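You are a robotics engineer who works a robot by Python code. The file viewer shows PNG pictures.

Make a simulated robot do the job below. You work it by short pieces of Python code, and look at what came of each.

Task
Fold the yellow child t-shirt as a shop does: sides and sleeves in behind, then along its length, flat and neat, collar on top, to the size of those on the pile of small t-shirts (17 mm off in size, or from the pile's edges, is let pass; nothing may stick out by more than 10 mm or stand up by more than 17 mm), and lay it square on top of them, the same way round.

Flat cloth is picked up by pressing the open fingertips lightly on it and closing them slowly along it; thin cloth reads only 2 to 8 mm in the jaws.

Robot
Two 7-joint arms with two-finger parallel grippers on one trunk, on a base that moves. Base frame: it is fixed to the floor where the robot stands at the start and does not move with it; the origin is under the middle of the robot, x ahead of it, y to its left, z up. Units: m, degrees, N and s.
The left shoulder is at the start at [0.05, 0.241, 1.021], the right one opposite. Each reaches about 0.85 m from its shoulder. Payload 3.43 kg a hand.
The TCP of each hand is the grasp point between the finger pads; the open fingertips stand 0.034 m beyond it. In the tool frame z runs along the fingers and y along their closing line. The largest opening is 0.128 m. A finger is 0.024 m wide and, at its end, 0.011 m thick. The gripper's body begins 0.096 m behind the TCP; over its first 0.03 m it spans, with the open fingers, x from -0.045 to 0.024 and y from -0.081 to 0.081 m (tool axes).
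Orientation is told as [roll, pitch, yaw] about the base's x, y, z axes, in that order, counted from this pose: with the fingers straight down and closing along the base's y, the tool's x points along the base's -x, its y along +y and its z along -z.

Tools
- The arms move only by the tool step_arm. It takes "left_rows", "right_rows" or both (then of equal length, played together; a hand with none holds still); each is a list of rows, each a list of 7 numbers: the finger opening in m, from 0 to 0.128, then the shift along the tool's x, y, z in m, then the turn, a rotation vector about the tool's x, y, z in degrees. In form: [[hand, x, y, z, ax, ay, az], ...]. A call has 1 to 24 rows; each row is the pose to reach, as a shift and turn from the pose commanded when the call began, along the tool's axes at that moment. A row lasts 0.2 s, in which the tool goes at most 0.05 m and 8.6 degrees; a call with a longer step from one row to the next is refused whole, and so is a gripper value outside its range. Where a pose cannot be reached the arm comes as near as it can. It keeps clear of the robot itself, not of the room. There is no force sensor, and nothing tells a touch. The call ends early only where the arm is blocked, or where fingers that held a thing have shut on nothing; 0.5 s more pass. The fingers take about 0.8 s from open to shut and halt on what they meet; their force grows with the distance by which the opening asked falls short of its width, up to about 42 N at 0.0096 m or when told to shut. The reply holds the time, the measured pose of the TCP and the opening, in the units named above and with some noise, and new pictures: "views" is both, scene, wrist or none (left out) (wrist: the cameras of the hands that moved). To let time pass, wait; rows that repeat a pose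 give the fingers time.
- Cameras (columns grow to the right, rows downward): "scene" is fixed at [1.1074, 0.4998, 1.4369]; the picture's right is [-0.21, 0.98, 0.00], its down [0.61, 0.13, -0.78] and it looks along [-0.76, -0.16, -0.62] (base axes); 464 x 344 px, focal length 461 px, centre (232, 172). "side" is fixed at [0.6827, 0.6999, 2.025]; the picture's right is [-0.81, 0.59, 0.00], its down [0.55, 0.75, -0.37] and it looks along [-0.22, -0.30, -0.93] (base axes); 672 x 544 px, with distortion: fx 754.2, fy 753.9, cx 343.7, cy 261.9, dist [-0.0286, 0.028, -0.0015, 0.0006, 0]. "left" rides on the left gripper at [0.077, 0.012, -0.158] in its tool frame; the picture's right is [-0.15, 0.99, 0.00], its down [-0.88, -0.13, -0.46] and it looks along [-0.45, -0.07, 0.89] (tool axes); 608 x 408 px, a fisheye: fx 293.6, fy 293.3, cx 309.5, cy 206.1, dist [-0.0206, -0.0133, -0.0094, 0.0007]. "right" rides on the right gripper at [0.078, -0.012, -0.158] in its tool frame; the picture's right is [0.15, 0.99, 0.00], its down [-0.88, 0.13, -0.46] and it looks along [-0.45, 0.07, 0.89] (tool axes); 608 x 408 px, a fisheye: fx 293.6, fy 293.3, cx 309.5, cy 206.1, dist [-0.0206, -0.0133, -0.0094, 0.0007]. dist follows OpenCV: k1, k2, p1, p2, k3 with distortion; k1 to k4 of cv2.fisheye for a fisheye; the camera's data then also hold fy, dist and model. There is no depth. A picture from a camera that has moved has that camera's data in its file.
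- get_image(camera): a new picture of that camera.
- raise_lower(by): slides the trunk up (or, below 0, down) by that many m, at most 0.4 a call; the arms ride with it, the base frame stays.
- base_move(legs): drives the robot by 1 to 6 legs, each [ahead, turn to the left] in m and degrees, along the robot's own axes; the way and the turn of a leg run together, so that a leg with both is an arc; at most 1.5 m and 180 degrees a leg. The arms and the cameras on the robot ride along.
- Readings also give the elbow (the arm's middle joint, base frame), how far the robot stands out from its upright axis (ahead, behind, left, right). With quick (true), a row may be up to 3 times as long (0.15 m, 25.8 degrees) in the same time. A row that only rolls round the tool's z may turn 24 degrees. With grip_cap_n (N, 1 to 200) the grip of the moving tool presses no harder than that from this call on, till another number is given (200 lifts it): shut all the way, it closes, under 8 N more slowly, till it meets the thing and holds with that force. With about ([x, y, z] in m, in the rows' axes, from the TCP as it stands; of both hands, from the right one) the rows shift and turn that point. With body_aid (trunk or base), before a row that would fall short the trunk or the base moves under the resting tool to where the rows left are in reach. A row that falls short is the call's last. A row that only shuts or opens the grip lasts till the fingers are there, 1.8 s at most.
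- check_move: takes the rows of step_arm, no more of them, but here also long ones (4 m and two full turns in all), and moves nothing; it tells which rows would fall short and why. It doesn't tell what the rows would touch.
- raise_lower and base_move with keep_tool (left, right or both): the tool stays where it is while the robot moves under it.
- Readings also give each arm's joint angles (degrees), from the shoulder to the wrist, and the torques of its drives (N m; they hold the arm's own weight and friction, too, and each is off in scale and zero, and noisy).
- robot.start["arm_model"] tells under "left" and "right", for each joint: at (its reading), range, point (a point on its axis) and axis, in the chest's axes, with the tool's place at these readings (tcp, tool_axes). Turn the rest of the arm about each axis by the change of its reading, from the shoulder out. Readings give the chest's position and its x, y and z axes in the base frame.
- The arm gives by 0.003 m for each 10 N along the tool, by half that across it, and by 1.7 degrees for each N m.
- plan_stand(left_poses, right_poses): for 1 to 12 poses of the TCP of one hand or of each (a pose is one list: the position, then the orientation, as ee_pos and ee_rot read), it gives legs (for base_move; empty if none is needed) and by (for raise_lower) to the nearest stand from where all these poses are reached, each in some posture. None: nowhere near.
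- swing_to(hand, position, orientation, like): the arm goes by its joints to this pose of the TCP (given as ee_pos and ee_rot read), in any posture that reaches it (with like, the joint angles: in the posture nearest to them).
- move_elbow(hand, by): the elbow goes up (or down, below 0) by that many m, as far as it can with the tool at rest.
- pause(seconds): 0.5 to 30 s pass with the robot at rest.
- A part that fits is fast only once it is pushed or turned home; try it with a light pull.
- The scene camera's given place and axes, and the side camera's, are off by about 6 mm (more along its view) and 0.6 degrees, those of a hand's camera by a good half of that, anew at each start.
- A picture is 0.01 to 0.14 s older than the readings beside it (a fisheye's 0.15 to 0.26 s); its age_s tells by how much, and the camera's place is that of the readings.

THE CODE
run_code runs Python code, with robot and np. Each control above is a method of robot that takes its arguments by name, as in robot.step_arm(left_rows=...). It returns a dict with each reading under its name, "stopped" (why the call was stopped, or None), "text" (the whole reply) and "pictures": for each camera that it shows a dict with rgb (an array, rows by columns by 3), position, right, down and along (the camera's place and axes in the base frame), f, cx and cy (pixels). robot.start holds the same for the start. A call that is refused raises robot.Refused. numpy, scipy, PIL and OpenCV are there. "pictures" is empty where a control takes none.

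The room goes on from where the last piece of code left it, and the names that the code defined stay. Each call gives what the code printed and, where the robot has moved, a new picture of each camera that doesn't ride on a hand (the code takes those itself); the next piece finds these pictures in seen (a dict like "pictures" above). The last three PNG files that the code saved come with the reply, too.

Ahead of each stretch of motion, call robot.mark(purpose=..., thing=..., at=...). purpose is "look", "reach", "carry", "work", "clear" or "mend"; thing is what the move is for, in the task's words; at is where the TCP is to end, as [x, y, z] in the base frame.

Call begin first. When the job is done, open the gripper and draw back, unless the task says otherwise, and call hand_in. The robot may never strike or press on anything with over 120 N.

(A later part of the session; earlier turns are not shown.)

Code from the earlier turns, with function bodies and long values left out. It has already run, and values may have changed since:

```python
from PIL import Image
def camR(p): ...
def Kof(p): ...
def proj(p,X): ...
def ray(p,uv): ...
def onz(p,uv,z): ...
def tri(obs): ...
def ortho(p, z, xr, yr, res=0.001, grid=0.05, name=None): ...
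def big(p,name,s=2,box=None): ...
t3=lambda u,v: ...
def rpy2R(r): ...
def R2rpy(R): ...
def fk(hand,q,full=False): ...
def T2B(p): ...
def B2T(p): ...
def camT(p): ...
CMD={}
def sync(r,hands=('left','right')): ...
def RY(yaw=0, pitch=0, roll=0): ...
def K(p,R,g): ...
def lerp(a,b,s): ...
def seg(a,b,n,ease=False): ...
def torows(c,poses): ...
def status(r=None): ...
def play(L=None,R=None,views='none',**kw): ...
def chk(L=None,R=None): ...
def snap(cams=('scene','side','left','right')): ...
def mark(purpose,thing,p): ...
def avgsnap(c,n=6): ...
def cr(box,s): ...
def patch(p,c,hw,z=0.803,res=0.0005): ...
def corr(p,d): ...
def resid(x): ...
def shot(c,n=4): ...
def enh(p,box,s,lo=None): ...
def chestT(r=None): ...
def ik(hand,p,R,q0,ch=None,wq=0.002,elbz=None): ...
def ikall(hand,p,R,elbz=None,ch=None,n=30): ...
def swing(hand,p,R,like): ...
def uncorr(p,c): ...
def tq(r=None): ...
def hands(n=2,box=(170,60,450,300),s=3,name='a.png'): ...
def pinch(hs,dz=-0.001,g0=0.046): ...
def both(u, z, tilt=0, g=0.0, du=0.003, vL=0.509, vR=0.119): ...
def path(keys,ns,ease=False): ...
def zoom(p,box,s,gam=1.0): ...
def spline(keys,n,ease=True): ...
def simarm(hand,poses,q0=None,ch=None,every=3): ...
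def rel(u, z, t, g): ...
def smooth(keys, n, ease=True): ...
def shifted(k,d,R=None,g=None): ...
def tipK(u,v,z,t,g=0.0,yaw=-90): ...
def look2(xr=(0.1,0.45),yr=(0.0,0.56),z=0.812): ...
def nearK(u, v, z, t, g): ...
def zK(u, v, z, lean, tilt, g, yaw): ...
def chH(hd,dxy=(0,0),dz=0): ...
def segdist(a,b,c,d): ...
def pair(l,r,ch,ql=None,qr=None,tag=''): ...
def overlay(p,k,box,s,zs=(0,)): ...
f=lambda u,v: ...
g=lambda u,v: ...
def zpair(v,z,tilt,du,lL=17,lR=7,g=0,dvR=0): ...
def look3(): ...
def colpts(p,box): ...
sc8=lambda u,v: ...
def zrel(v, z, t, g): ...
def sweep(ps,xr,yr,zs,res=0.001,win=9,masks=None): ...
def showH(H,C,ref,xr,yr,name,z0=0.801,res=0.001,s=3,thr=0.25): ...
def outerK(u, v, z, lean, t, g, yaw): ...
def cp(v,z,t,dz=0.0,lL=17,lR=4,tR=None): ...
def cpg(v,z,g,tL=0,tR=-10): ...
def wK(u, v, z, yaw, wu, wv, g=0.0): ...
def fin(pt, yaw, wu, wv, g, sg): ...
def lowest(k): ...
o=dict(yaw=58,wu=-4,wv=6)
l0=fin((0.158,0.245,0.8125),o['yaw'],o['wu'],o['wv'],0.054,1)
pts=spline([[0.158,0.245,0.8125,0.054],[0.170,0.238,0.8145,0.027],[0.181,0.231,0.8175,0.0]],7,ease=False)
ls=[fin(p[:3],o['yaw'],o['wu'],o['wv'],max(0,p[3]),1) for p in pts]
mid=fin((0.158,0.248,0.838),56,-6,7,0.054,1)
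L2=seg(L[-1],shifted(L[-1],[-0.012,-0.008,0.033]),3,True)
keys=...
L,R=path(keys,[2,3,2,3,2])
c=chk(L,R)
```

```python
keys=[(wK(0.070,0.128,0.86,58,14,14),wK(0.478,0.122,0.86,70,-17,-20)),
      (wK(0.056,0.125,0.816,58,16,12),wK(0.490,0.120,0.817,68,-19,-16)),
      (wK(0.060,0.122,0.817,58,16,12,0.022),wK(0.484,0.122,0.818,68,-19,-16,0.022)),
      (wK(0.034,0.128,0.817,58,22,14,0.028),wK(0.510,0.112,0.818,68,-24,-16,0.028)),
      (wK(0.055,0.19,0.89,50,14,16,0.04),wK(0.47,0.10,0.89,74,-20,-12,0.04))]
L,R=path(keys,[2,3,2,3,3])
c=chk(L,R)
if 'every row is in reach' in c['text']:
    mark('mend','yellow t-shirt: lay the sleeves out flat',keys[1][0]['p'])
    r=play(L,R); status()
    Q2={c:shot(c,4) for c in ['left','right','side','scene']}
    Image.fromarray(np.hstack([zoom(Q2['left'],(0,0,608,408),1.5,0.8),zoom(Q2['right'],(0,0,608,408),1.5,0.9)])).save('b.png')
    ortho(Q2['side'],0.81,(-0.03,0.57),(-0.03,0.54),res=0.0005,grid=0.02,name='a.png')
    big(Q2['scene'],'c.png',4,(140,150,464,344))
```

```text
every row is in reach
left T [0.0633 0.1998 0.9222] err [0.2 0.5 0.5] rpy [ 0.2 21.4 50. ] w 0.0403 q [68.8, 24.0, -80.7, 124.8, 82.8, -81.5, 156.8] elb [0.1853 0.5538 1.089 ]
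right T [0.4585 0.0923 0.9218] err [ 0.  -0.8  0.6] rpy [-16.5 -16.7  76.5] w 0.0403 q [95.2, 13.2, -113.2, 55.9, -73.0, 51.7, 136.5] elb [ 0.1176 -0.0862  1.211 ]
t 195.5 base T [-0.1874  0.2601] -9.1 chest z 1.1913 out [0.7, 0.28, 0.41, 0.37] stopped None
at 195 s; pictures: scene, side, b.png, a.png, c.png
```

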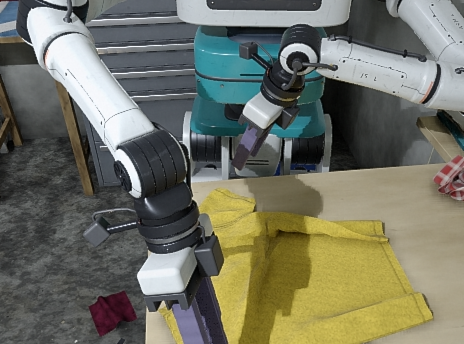

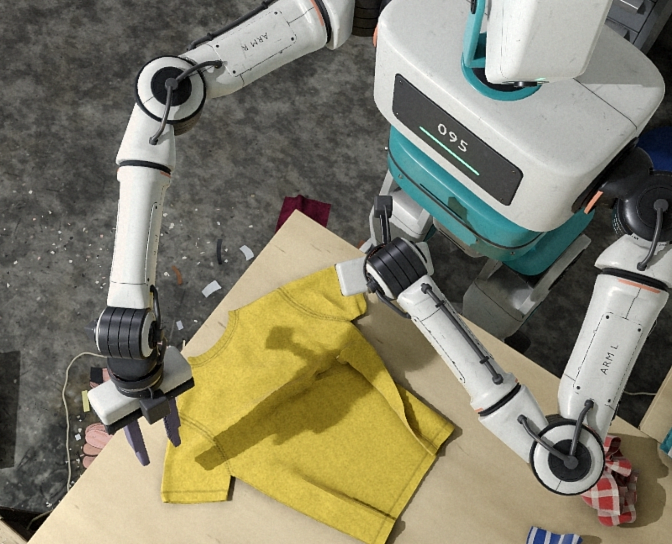

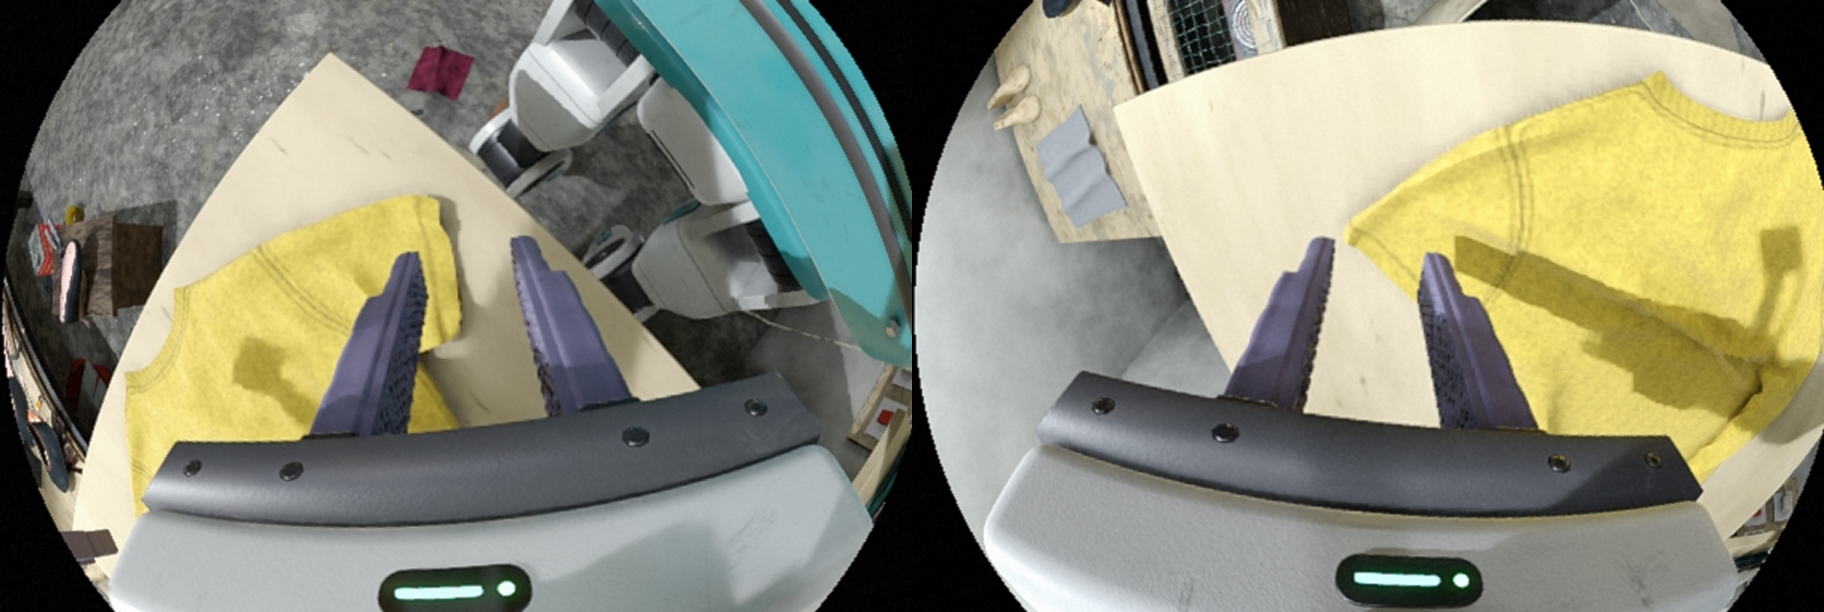

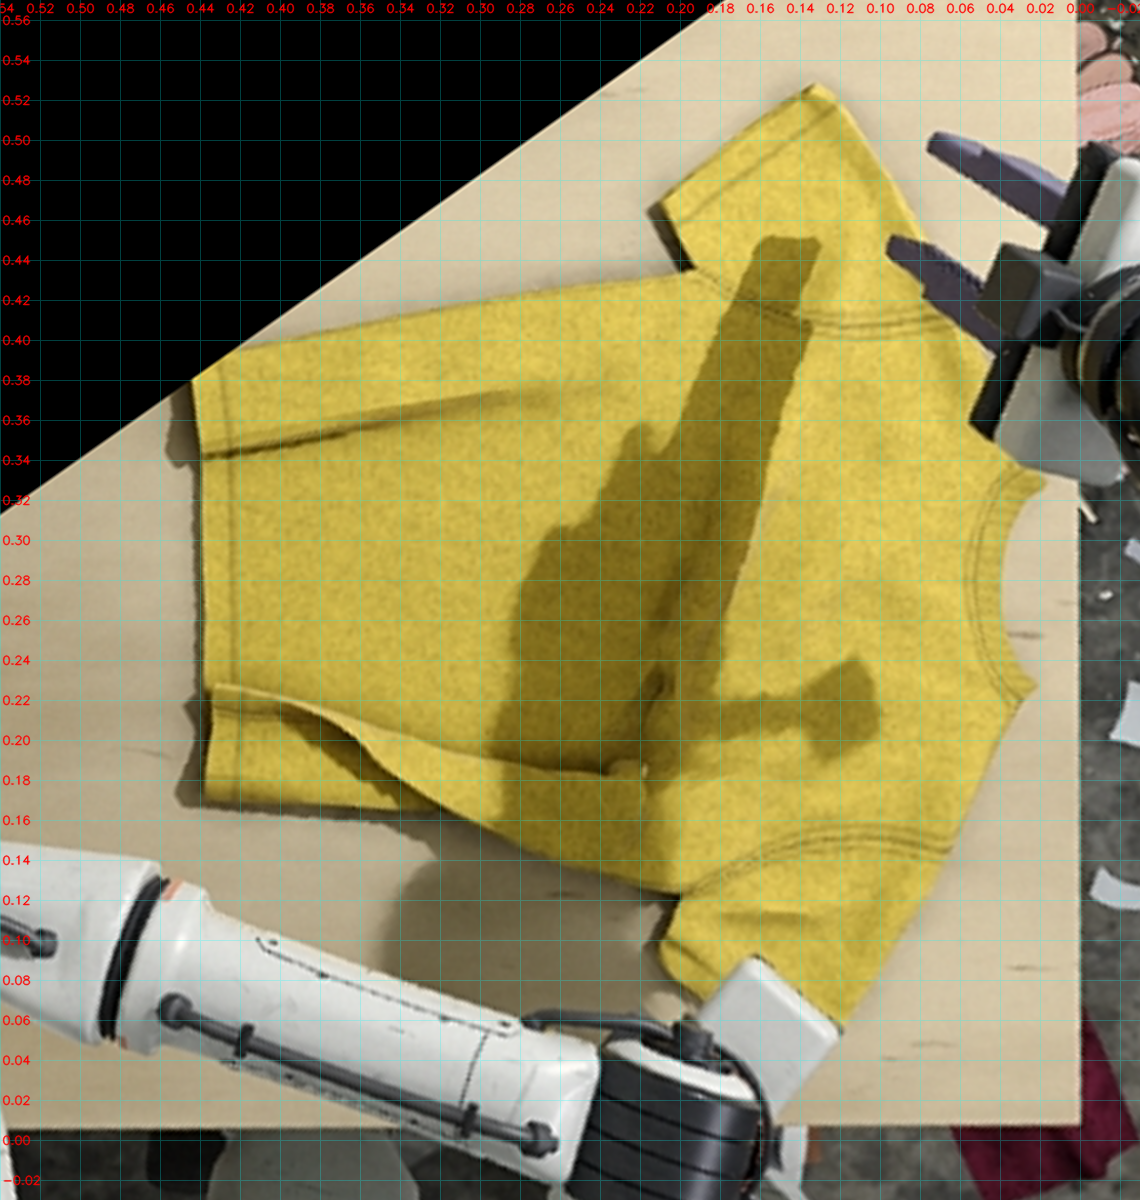

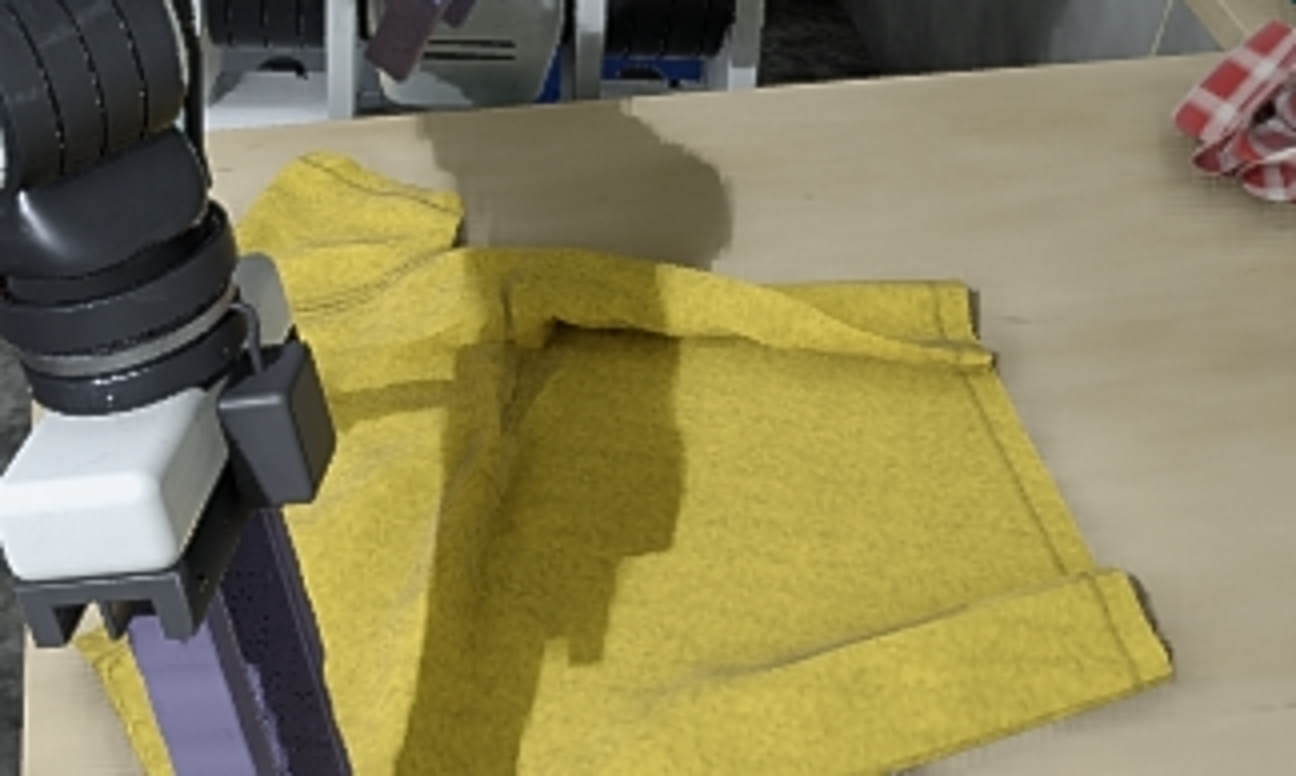

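```python
c0,_=chestT(); print(c0)
ch=chH(0,(-0.093,0.007))
Rs=[wK(0.035,0.125,0.86,105,-12,-4,0.04),wK(0.04,0.125,0.805,105,-12,-4),wK(0.09,0.12,0.90,100,-8,-8),wK(0.18,0.12,0.945,90,0,-8),wK(0.26,0.125,0.88,85,2,-6),wK(0.32,0.125,0.825,80,3,-4)]
Ls=[wK(0.22,0.42,0.86,90,4,0,0.04),wK(0.22,0.42,0.812,90,4,0),wK(0.13,0.44,0.86,90,-8,0),wK(0.18,0.44,0.86,90,0,0),wK(0.21,0.44,0.84,90,8,0),wK(0.235,0.44,0.82,90,15,0)]
simarm('right',Rs,ch=ch,every=1); simarm('left',Ls,ch=ch,every=1)
```

```text
[-0.1879  0.2586  1.1913]
right 0 [0.028 0.123 0.893] [  82.   48. -100.  142. -118.   82.  172.] 0.0 elb [-0.01 -0.19  1.16] wr [-0.02  0.11  1.12]
right 1 [0.033 0.123 0.838] [  75.   47. -105.  137. -129.   77.  171.] 0.0 elb [-0.01 -0.19  1.13] wr [-0.02  0.11  1.07]
right 2 [0.085 0.115 0.933] [  86.   52.  -92.  131. -101.   79.  160.] 0.0 elb [-0.03 -0.21  1.18] wr [0.05 0.08 1.16]
right 3 [0.18  0.115 0.979] [ 90.  42. -86. 102. -85.  87. 150.] 0.0 elb [ 0.01 -0.17  1.19] wr [0.18 0.08 1.21]
right 4 [0.261 0.121 0.914] [ 85.  29. -89.  75. -88.  84. 141.] 0.0 elb [ 0.05 -0.11  1.17] wr [0.27 0.1  1.15]
right 5 [0.322 0.123 0.859] [ 81.  14. -91.  45. -89.  82. 131.] 0.0 elb [ 0.07 -0.03  1.14] wr [0.33 0.11 1.09]
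left 0 [0.222 0.42  0.894] [ 77.  30. -82.  84.  82. -92. 143.] 0.0 elb [0.04 0.65 1.13] wr [0.24 0.42 1.13]
left 1 [0.222 0.42  0.846] [ 73.  29. -85.  81.  79. -87. 141.] 0.0 elb [0.04 0.64 1.11] wr [0.24 0.42 1.08]
left 2 [0.125 0.44  0.894] [ 73.  47. -83. 121.  69. -89. 163.] 0.0 elb [-0.02  0.72  1.13] wr [0.09 0.44 1.13]
left 3 [0.18  0.44  0.894] [ 75.  40. -81. 101.  78. -91. 150.] 0.0 elb [0.01 0.69 1.13] wr [0.18 0.44 1.13]
left 4 [0.215 0.44  0.874] [ 74.  31. -81.  81.  83. -94. 139.] 0.0 elb [0.03 0.65 1.12] wr [0.25 0.44 1.11]
left 5 [0.244 0.44  0.853] [ 74.  22. -82.  59.  85. -97. 127.] 0.0 elb [0.05 0.6  1.11] wr [0.3  0.44 1.08]
at 195 s; pictures: none, as the robot has not moved
```

```python
mark('reach','near sleeve and near hem corner of the yellow t-shirt',[0.035,0.125,0.89])
r=robot.base_move(legs=[[-0.123,9.1]]); sync(r); status()
hr=wK(0.036,0.126,0.862,112,-12,-5,0.044); hl=wK(0.222,0.415,0.868,90,4,0,0.044)
L=seg(CMD['left'],hl,10,True); R=seg(CMD['right'],hr,10,True)
c=chk(L,R)
if 'every row is in reach' in c['text']:
    r=play(L,R); status()
    Q1={c:shot(c,6) for c in ['left','right','side','scene']}
    Image.fromarray(np.hstack([zoom(Q1['left'],(160,30,460,290),3,0.8),zoom(Q1['right'],(160,30,460,290),3,0.9)])).save('b.png')
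    a=ortho(Q1['left'],0.818,(0.14,0.28),(0.31,0.47),res=0.0002,grid=0.01); b=ortho(Q1['right'],0.808,(-0.01,0.13),(0.06,0.22),res=0.0002,grid=0.01); n=min(len(a),len(b))
    Image.fromarray(np.hstack([a[:n],b[:n]])).save('a.png')
    H,C=sweep([Q1['left'],Q1['side'],Q1['scene'],Q2['side']],(0.13,0.28),(0.28,0.47),np.arange(0.798,0.85,0.001),win=9)
    showH(H,C,Q2['side'],(0.13,0.28),(0.28,0.47),'c.png',thr=0.15,s=4)
```

```text
left T [-0.0534  0.2491  0.922 ] err [0. 0. 0.] rpy [ 0.4 21.4 58.9] w 0.0403 q [68.8, 23.9, -80.7, 124.7, 83.0, -81.6, 156.7] elb [0.0136 0.6172 1.089 ]
right T [0.3534 0.2039 0.9217] err [0. 0. 0.] rpy [-16.4 -16.7  85.3] w 0.0403 q [95.1, 13.2, -113.2, 56.0, -73.1, 51.7, 136.6] elb [ 0.0451 -0.0258  1.211 ]
t 197.0 base T [-0.3089  0.2658] 0.0 chest z 1.1913 out [0.7, 0.28, 0.41, 0.37] stopped None
every row is in reach
left T [0.2246 0.4146 0.9016] err [ 0.2 -0.4 -0.3] rpy [ 3.9  0.2 89.9] w 0.0432 q [78.5, 25.2, -81.2, 73.6, 82.0, -93.3, 137.6] elb [0.0241 0.6232 1.137 ]
right T [0.0289 0.1234 0.8948] err [-0.   0.4 -0.3] rpy [-12.9  -0.3 111.9] w 0.0432 q [102.2, 44.6, -119.1, 136.9, -112.3, 65.6, 164.8] elb [-0.0318 -0.1782  1.231 ]
t 199.9 base T [-0.3104  0.2684] -0.3 chest z 1.1917 out [0.61, 0.28, 0.42, 0.52] stopped None
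at 200 s; pictures: scene, side, b.png, a.png, c.png
```

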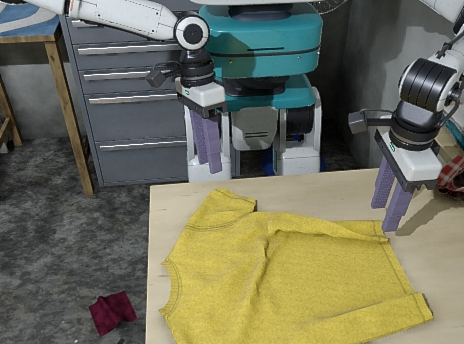

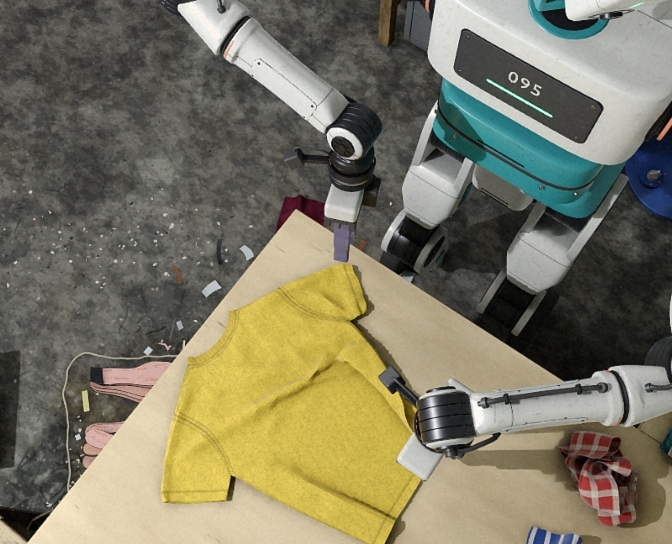

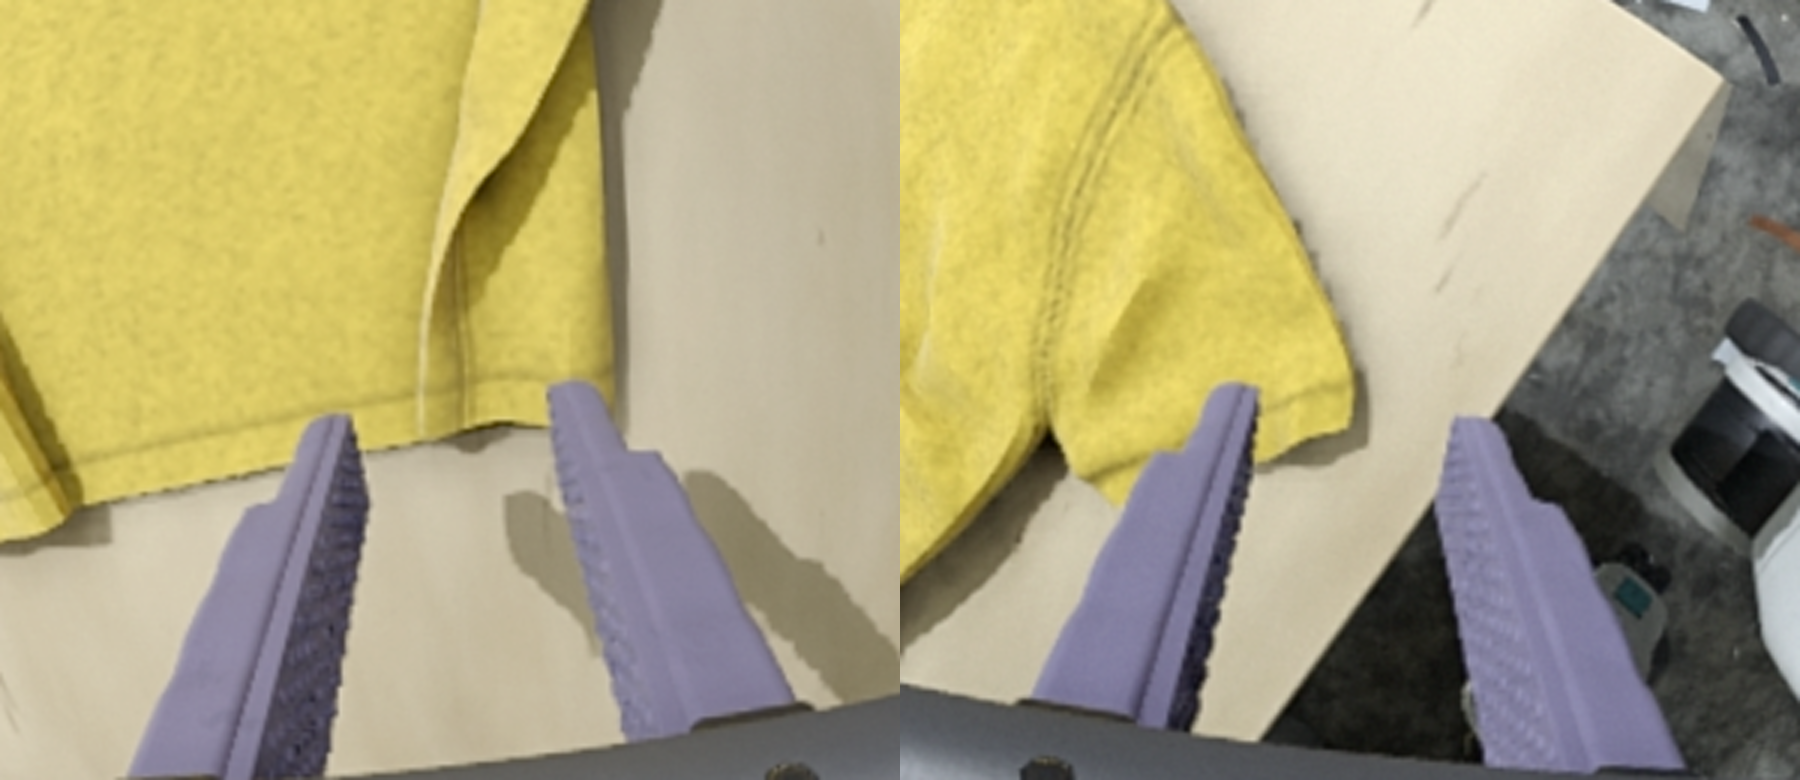

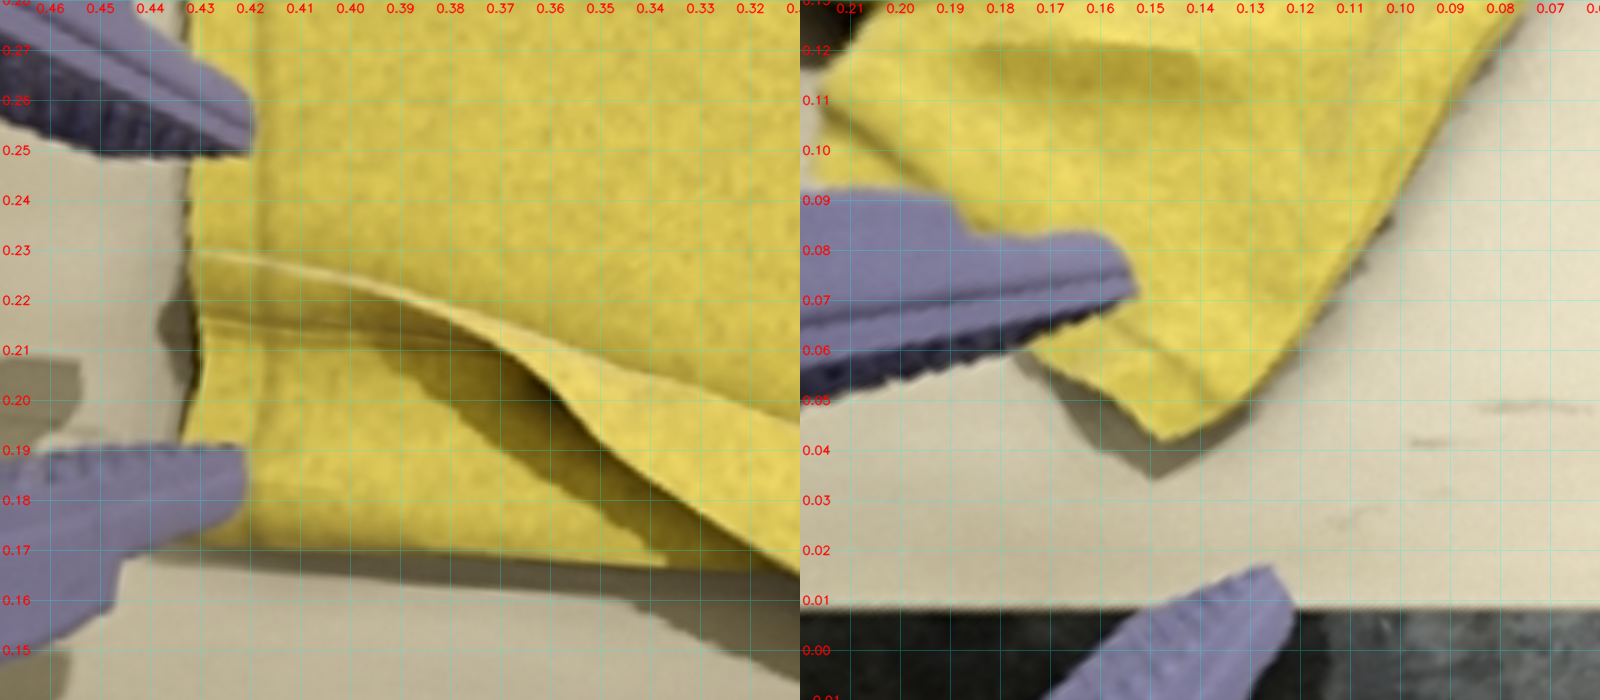

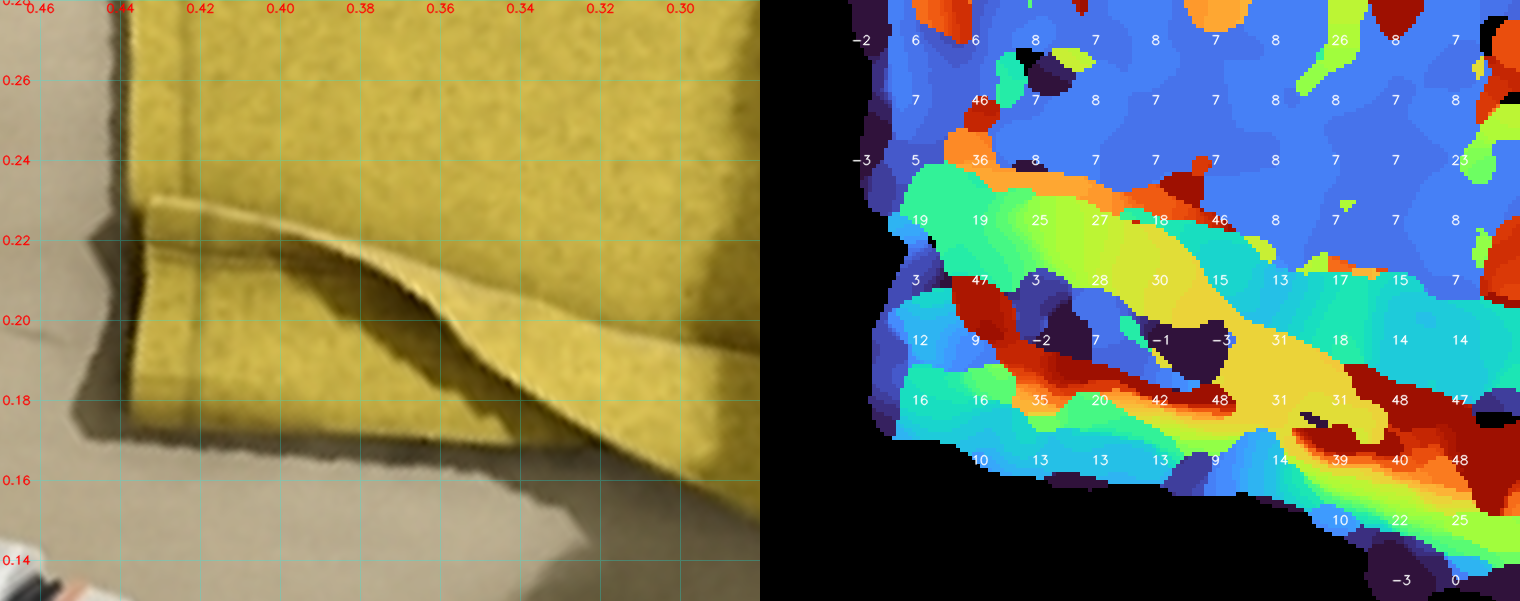

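```python
def onT(k,zl): return shifted(k,[0,0,zl-lowest(k)])
l0=wK(0.221,0.412,0.8125,90,3,0,0.044)
ls=[wK(0.221-0.005*s,0.412,0.8125+0.001*s,90,3,0,0.044*(1-s)) for s in np.linspace(0,1,7)[1:]]
ls=[shifted(k,[0,-0.0006*(i+1),0.0004*(i+1)]) for i,k in enumerate(ls)]
r0=onT(fin((0.035,0.135,0.805),110,-9,-3,0.046,1),0.802)
rs=[onT(fin((0.035+0.030*s,0.135+0.009*s,0.805),110,-9,-3,0.046*(1-s),1),0.802) for s in np.linspace(0,1,7)[1:]]
L=seg(CMD['left'],l0,4,True)+ls+[ls[-1]]*2; R=seg(CMD['right'],r0,4,True)+rs+[rs[-1]]*2
L2=seg(L[-1],wK(0.19,0.415,0.85,90,-2,0),3,True); R2=seg(R[-1],wK(0.066,0.138,0.845,108,-9,-3),3,True)
c=chk(L+L2,R+R2)
if 'every row is in reach' in c['text']:
    mark('reach','near sleeve and near hem corner of the yellow t-shirt',R[-1]['p'])
    r=play(L+L2,R+R2); status()
    Q2={c:shot(c,4) for c in ['left','right','side','scene']}
    Image.fromarray(np.hstack([zoom(Q2['left'],(160,30,460,290),3,0.8),zoom(Q2['right'],(160,30,460,290),3,0.9)])).save('b.png')
    big(Q2['scene'],'c.png',4,(140,150,464,344))
```

```text
every row is in reach
left T [0.1893 0.4151 0.884 ] err [0.5 0.1 0. ] rpy [-1.8  0.1 89.9] w 0.0023 q [75.6, 32.3, -82.7, 90.6, 76.4, -88.5, 147.6] elb [0.0043 0.6584 1.126 ]
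right T [0.06   0.1368 0.8787] err [-0.7  0.5  0.2] rpy [ -9.5   0.1 108.2] w 0.0026 q [95.8, 39.9, -113.3, 126.5, -107.8, 68.5, 162.0] elb [-0.0121 -0.1575  1.209 ]
t 203.4 base T [-0.3103  0.2684] -0.3 chest z 1.1917 out [0.56, 0.28, 0.46, 0.49] stopped None
at 204 s; pictures: scene, side, b.png, c.png
```

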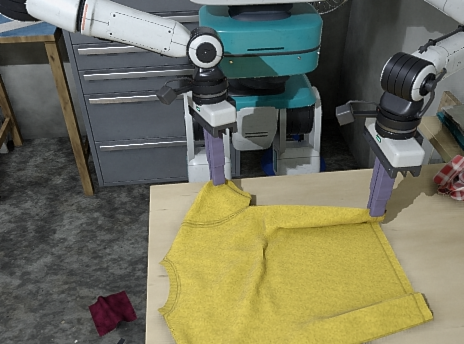

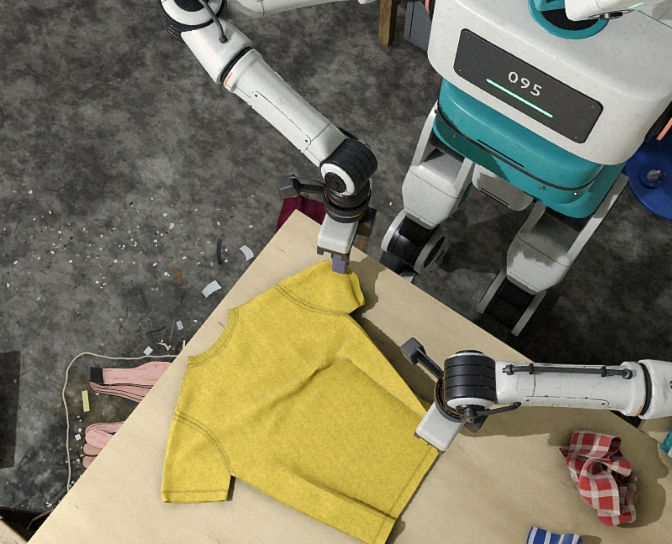

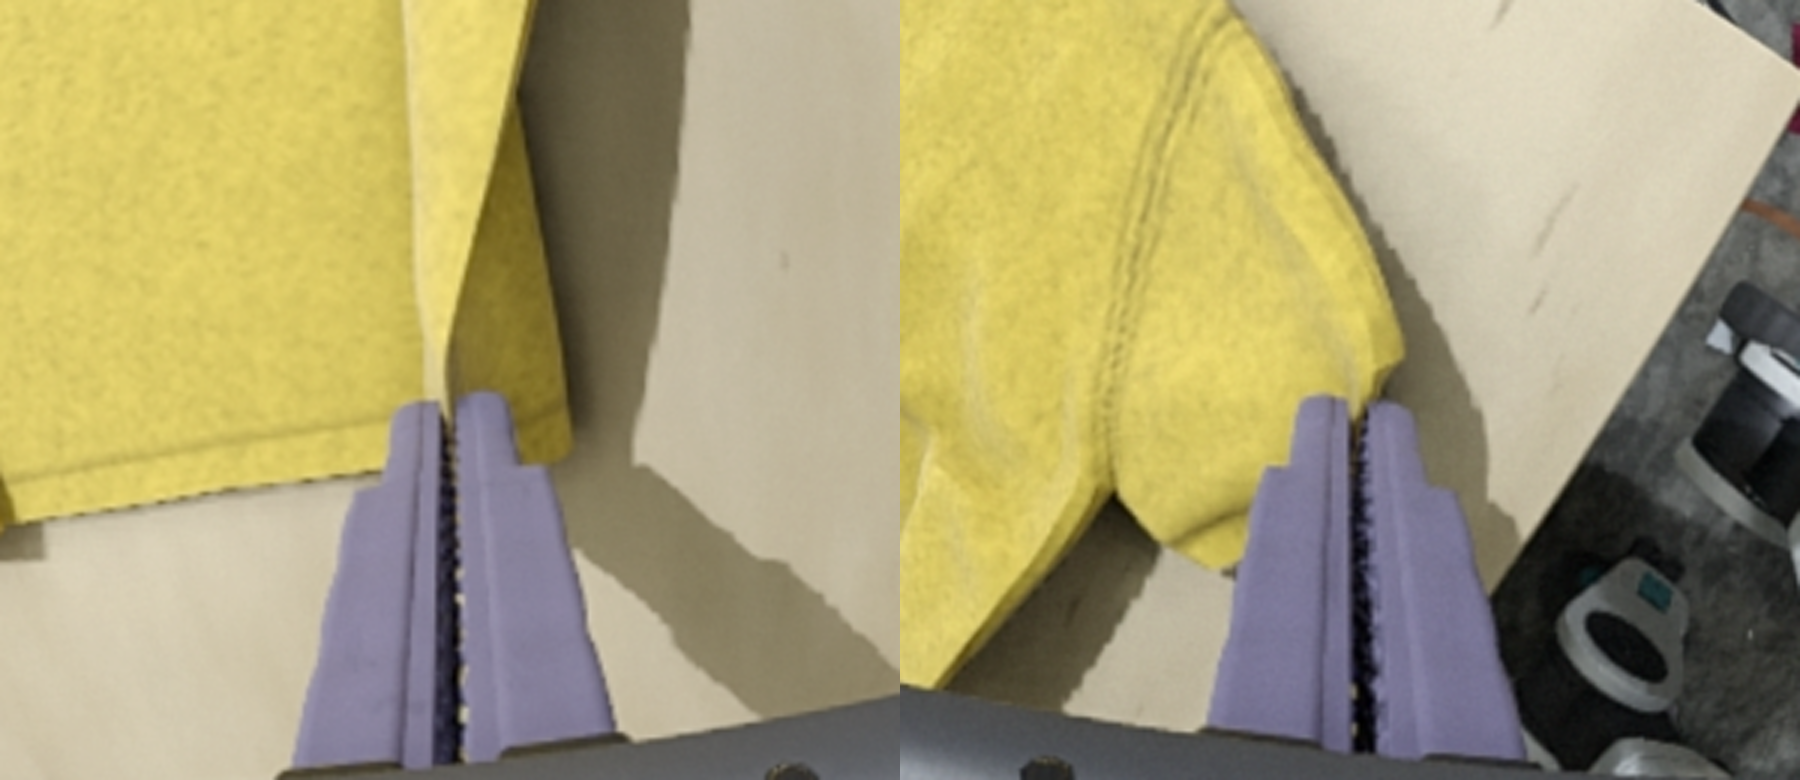

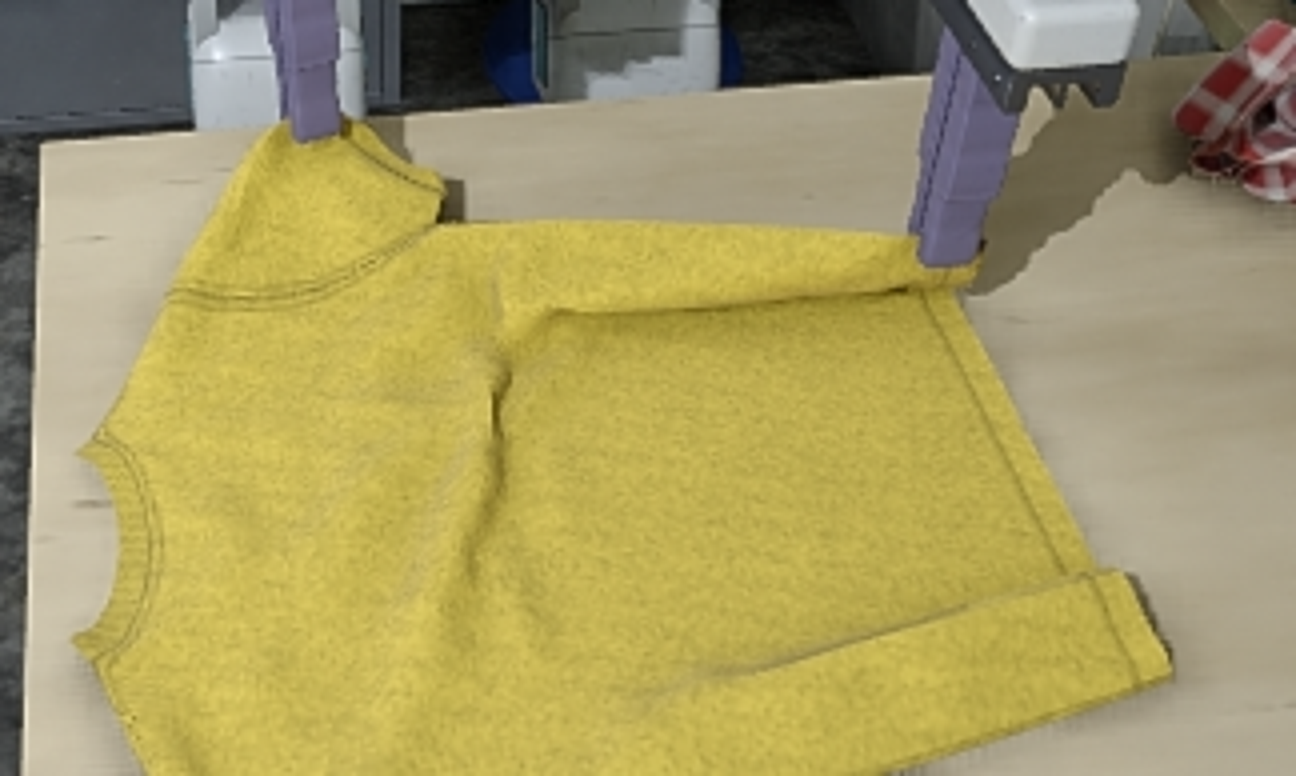

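```python
keys=[(wK(0.155,0.428,0.86,90,-6,2),wK(0.075,0.136,0.872,104,-8,-4)),(wK(0.145,0.442,0.872,90,-8,4),wK(0.098,0.132,0.915,100,-8,-6))]
L,R=path(keys,[3,3])
c=chk(L,R)
if 'every row is in reach' in c['text']:
    mark('work','near side of the yellow t-shirt',R[-1]['p'])
    r=play(L,R); status()
    Q2={c:shot(c,4) for c in ['left','right','side','scene']}
    Image.fromarray(np.hstack([zoom(Q2['left'],(0,0,608,408),1.5,0.8),zoom(Q2['right'],(0,0,608,408),1.5,0.9)])).save('b.png')
    ortho(Q2['side'],0.81,(-0.03,0.57),(-0.03,0.54),res=0.0005,grid=0.02,name='a.png')
    big(Q2['scene'],'c.png',4,(140,130,464,344))
```

```text
every row is in reach
left T [0.1406 0.4438 0.9056] err [ 0.4 -0.5  0. ] rpy [-8.2  4.1 89.7] w 0.0023 q [74.8, 46.9, -81.4, 112.0, 73.9, -84.2, 154.5] elb [-0.0406  0.7221  1.135 ]
right T [0.0931 0.1285 0.9488] err [-0.2  0.1  0.3] rpy [ -9.1  -4.5 100.2] w 0.0026 q [102.7, 44.7, -106.5, 122.3, -93.0, 71.2, 157.8] elb [-0.0315 -0.1773  1.237 ]
t 205.3 base T [-0.3103  0.2684] -0.3 chest z 1.1913 out [0.5, 0.28, 0.52, 0.51] stopped None
at 206 s; pictures: scene, side, b.png, a.png, c.png
```

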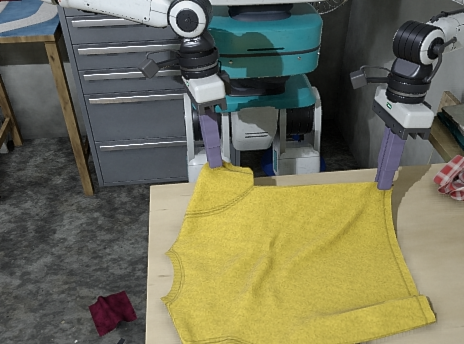

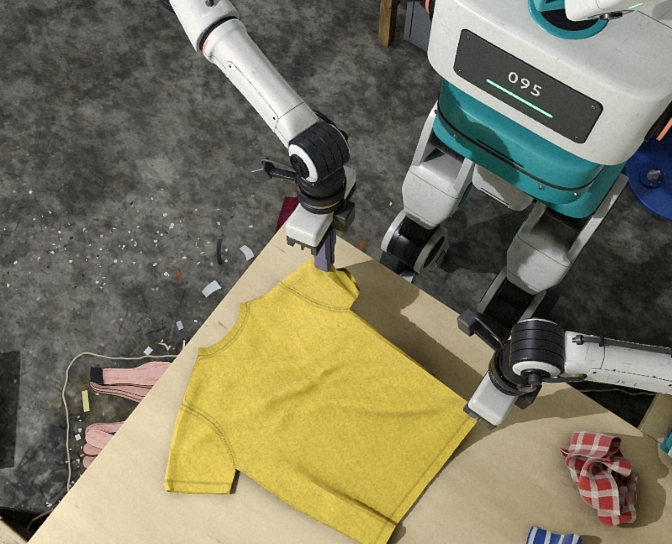

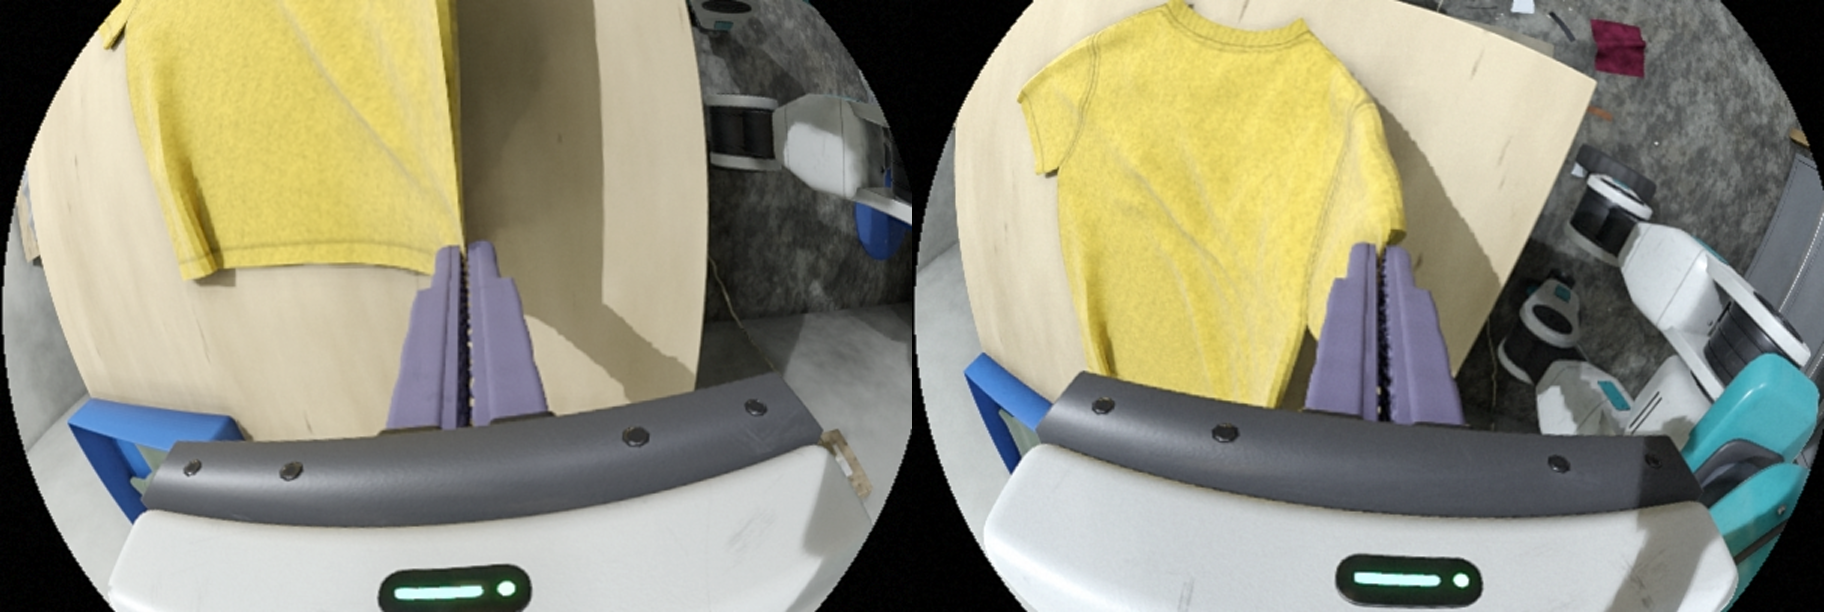

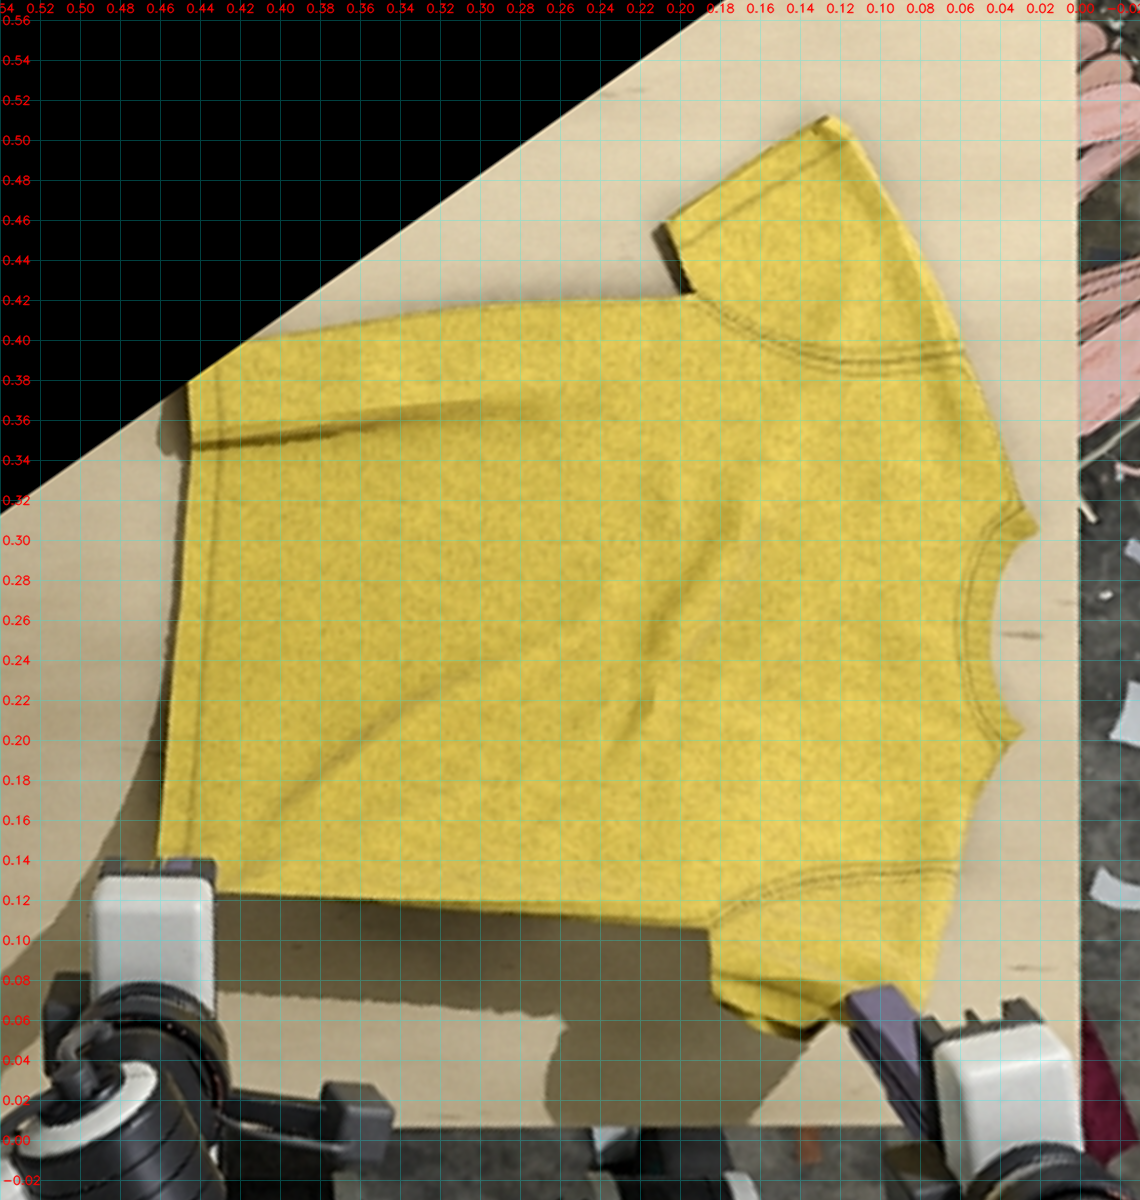

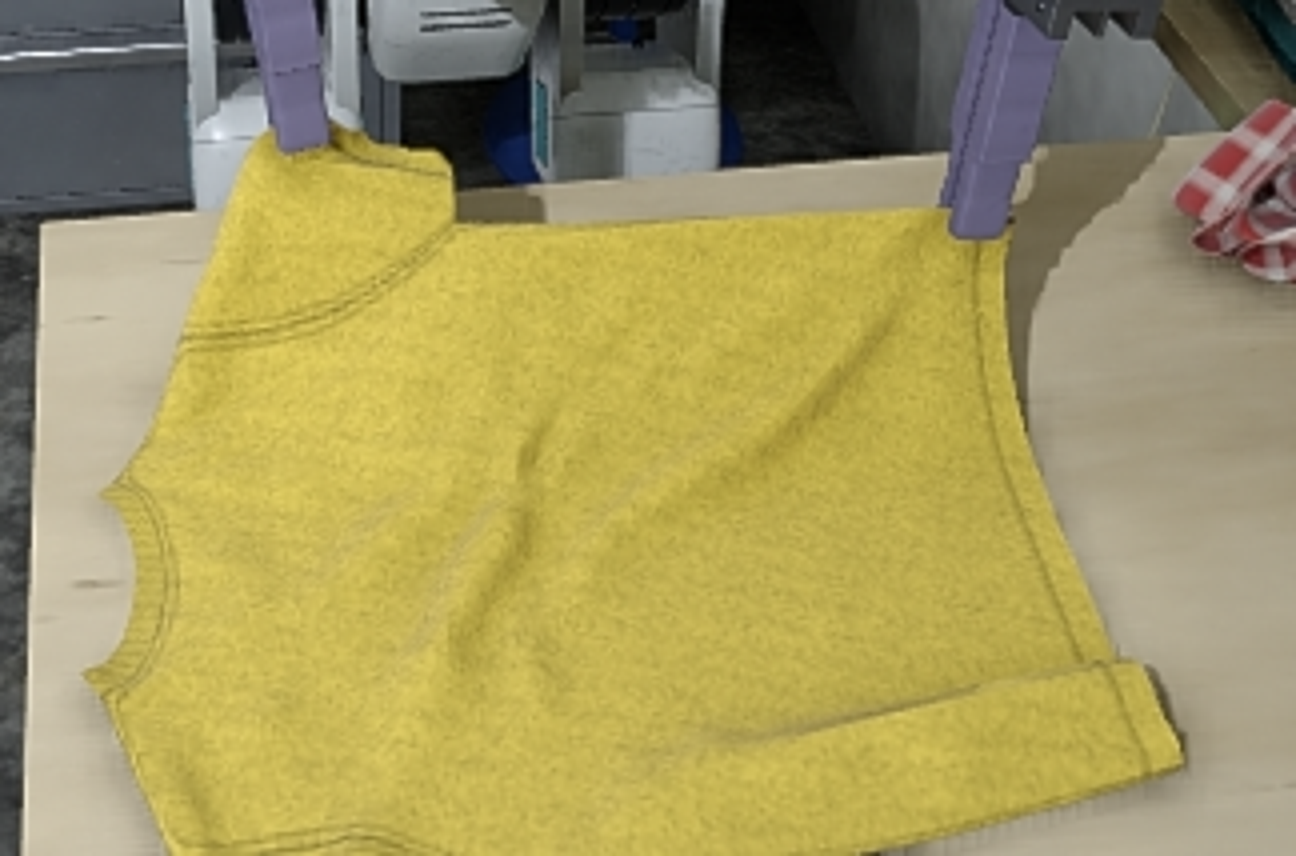

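```python
keys=[(wK(0.178,0.441,0.863,90,0,3),wK(0.160,0.131,0.914,95,0,-6)),(wK(0.204,0.439,0.843,90,10,2),wK(0.215,0.130,0.872,92,5,-5)),(wK(0.226,0.437,0.825,90,20,2),wK(0.258,0.128,0.833,90,9,-4))]
L,R=path(keys,[3,3,3])
c=chk(L,R)
if 'every row is in reach' in c['text']:
    mark('work','near side of the yellow t-shirt',R[-1]['p'])
    r=play(L,R); status()
    Q2={c:shot(c,4) for c in ['left','right','side','scene']}
    Image.fromarray(np.hstack([zoom(Q2['left'],(0,0,608,408),1.5,0.8),zoom(Q2['right'],(0,0,608,408),1.5,0.9)])).save('b.png')
    ortho(Q2['side'],0.81,(0.08,0.55),(-0.03,0.54),res=0.0005,grid=0.02,name='a.png')
    ortho(Q2['scene'],0.81,(0.08,0.45),(-0.03,0.54),res=0.0005,grid=0.02,name='c.png')
```

```text
every row is in reach
left T [0.2379 0.4378 0.8566] err [ 0.3 -0.3 -0.3] rpy [19.8  2.  90.4] w 0.0023 q [76.7, 11.6, -82.6, 36.3, 88.7, -99.3, 114.9] elb [0.0402 0.5523 1.123 ]
right T [0.2631 0.1259 0.8662] err [-0.3  0.3 -0.3] rpy [ 8.7 -4.2 89.5] w 0.0026 q [86.6, 14.9, -104.9, 48.5, -73.6, 81.1, 121.5] elb [ 0.0425 -0.0334  1.168 ]
t 207.9 base T [-0.3104  0.2684] -0.3 chest z 1.1915 out [0.68, 0.28, 0.35, 0.37] stopped None
at 208 s; pictures: scene, side, b.png, a.png, c.png
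```

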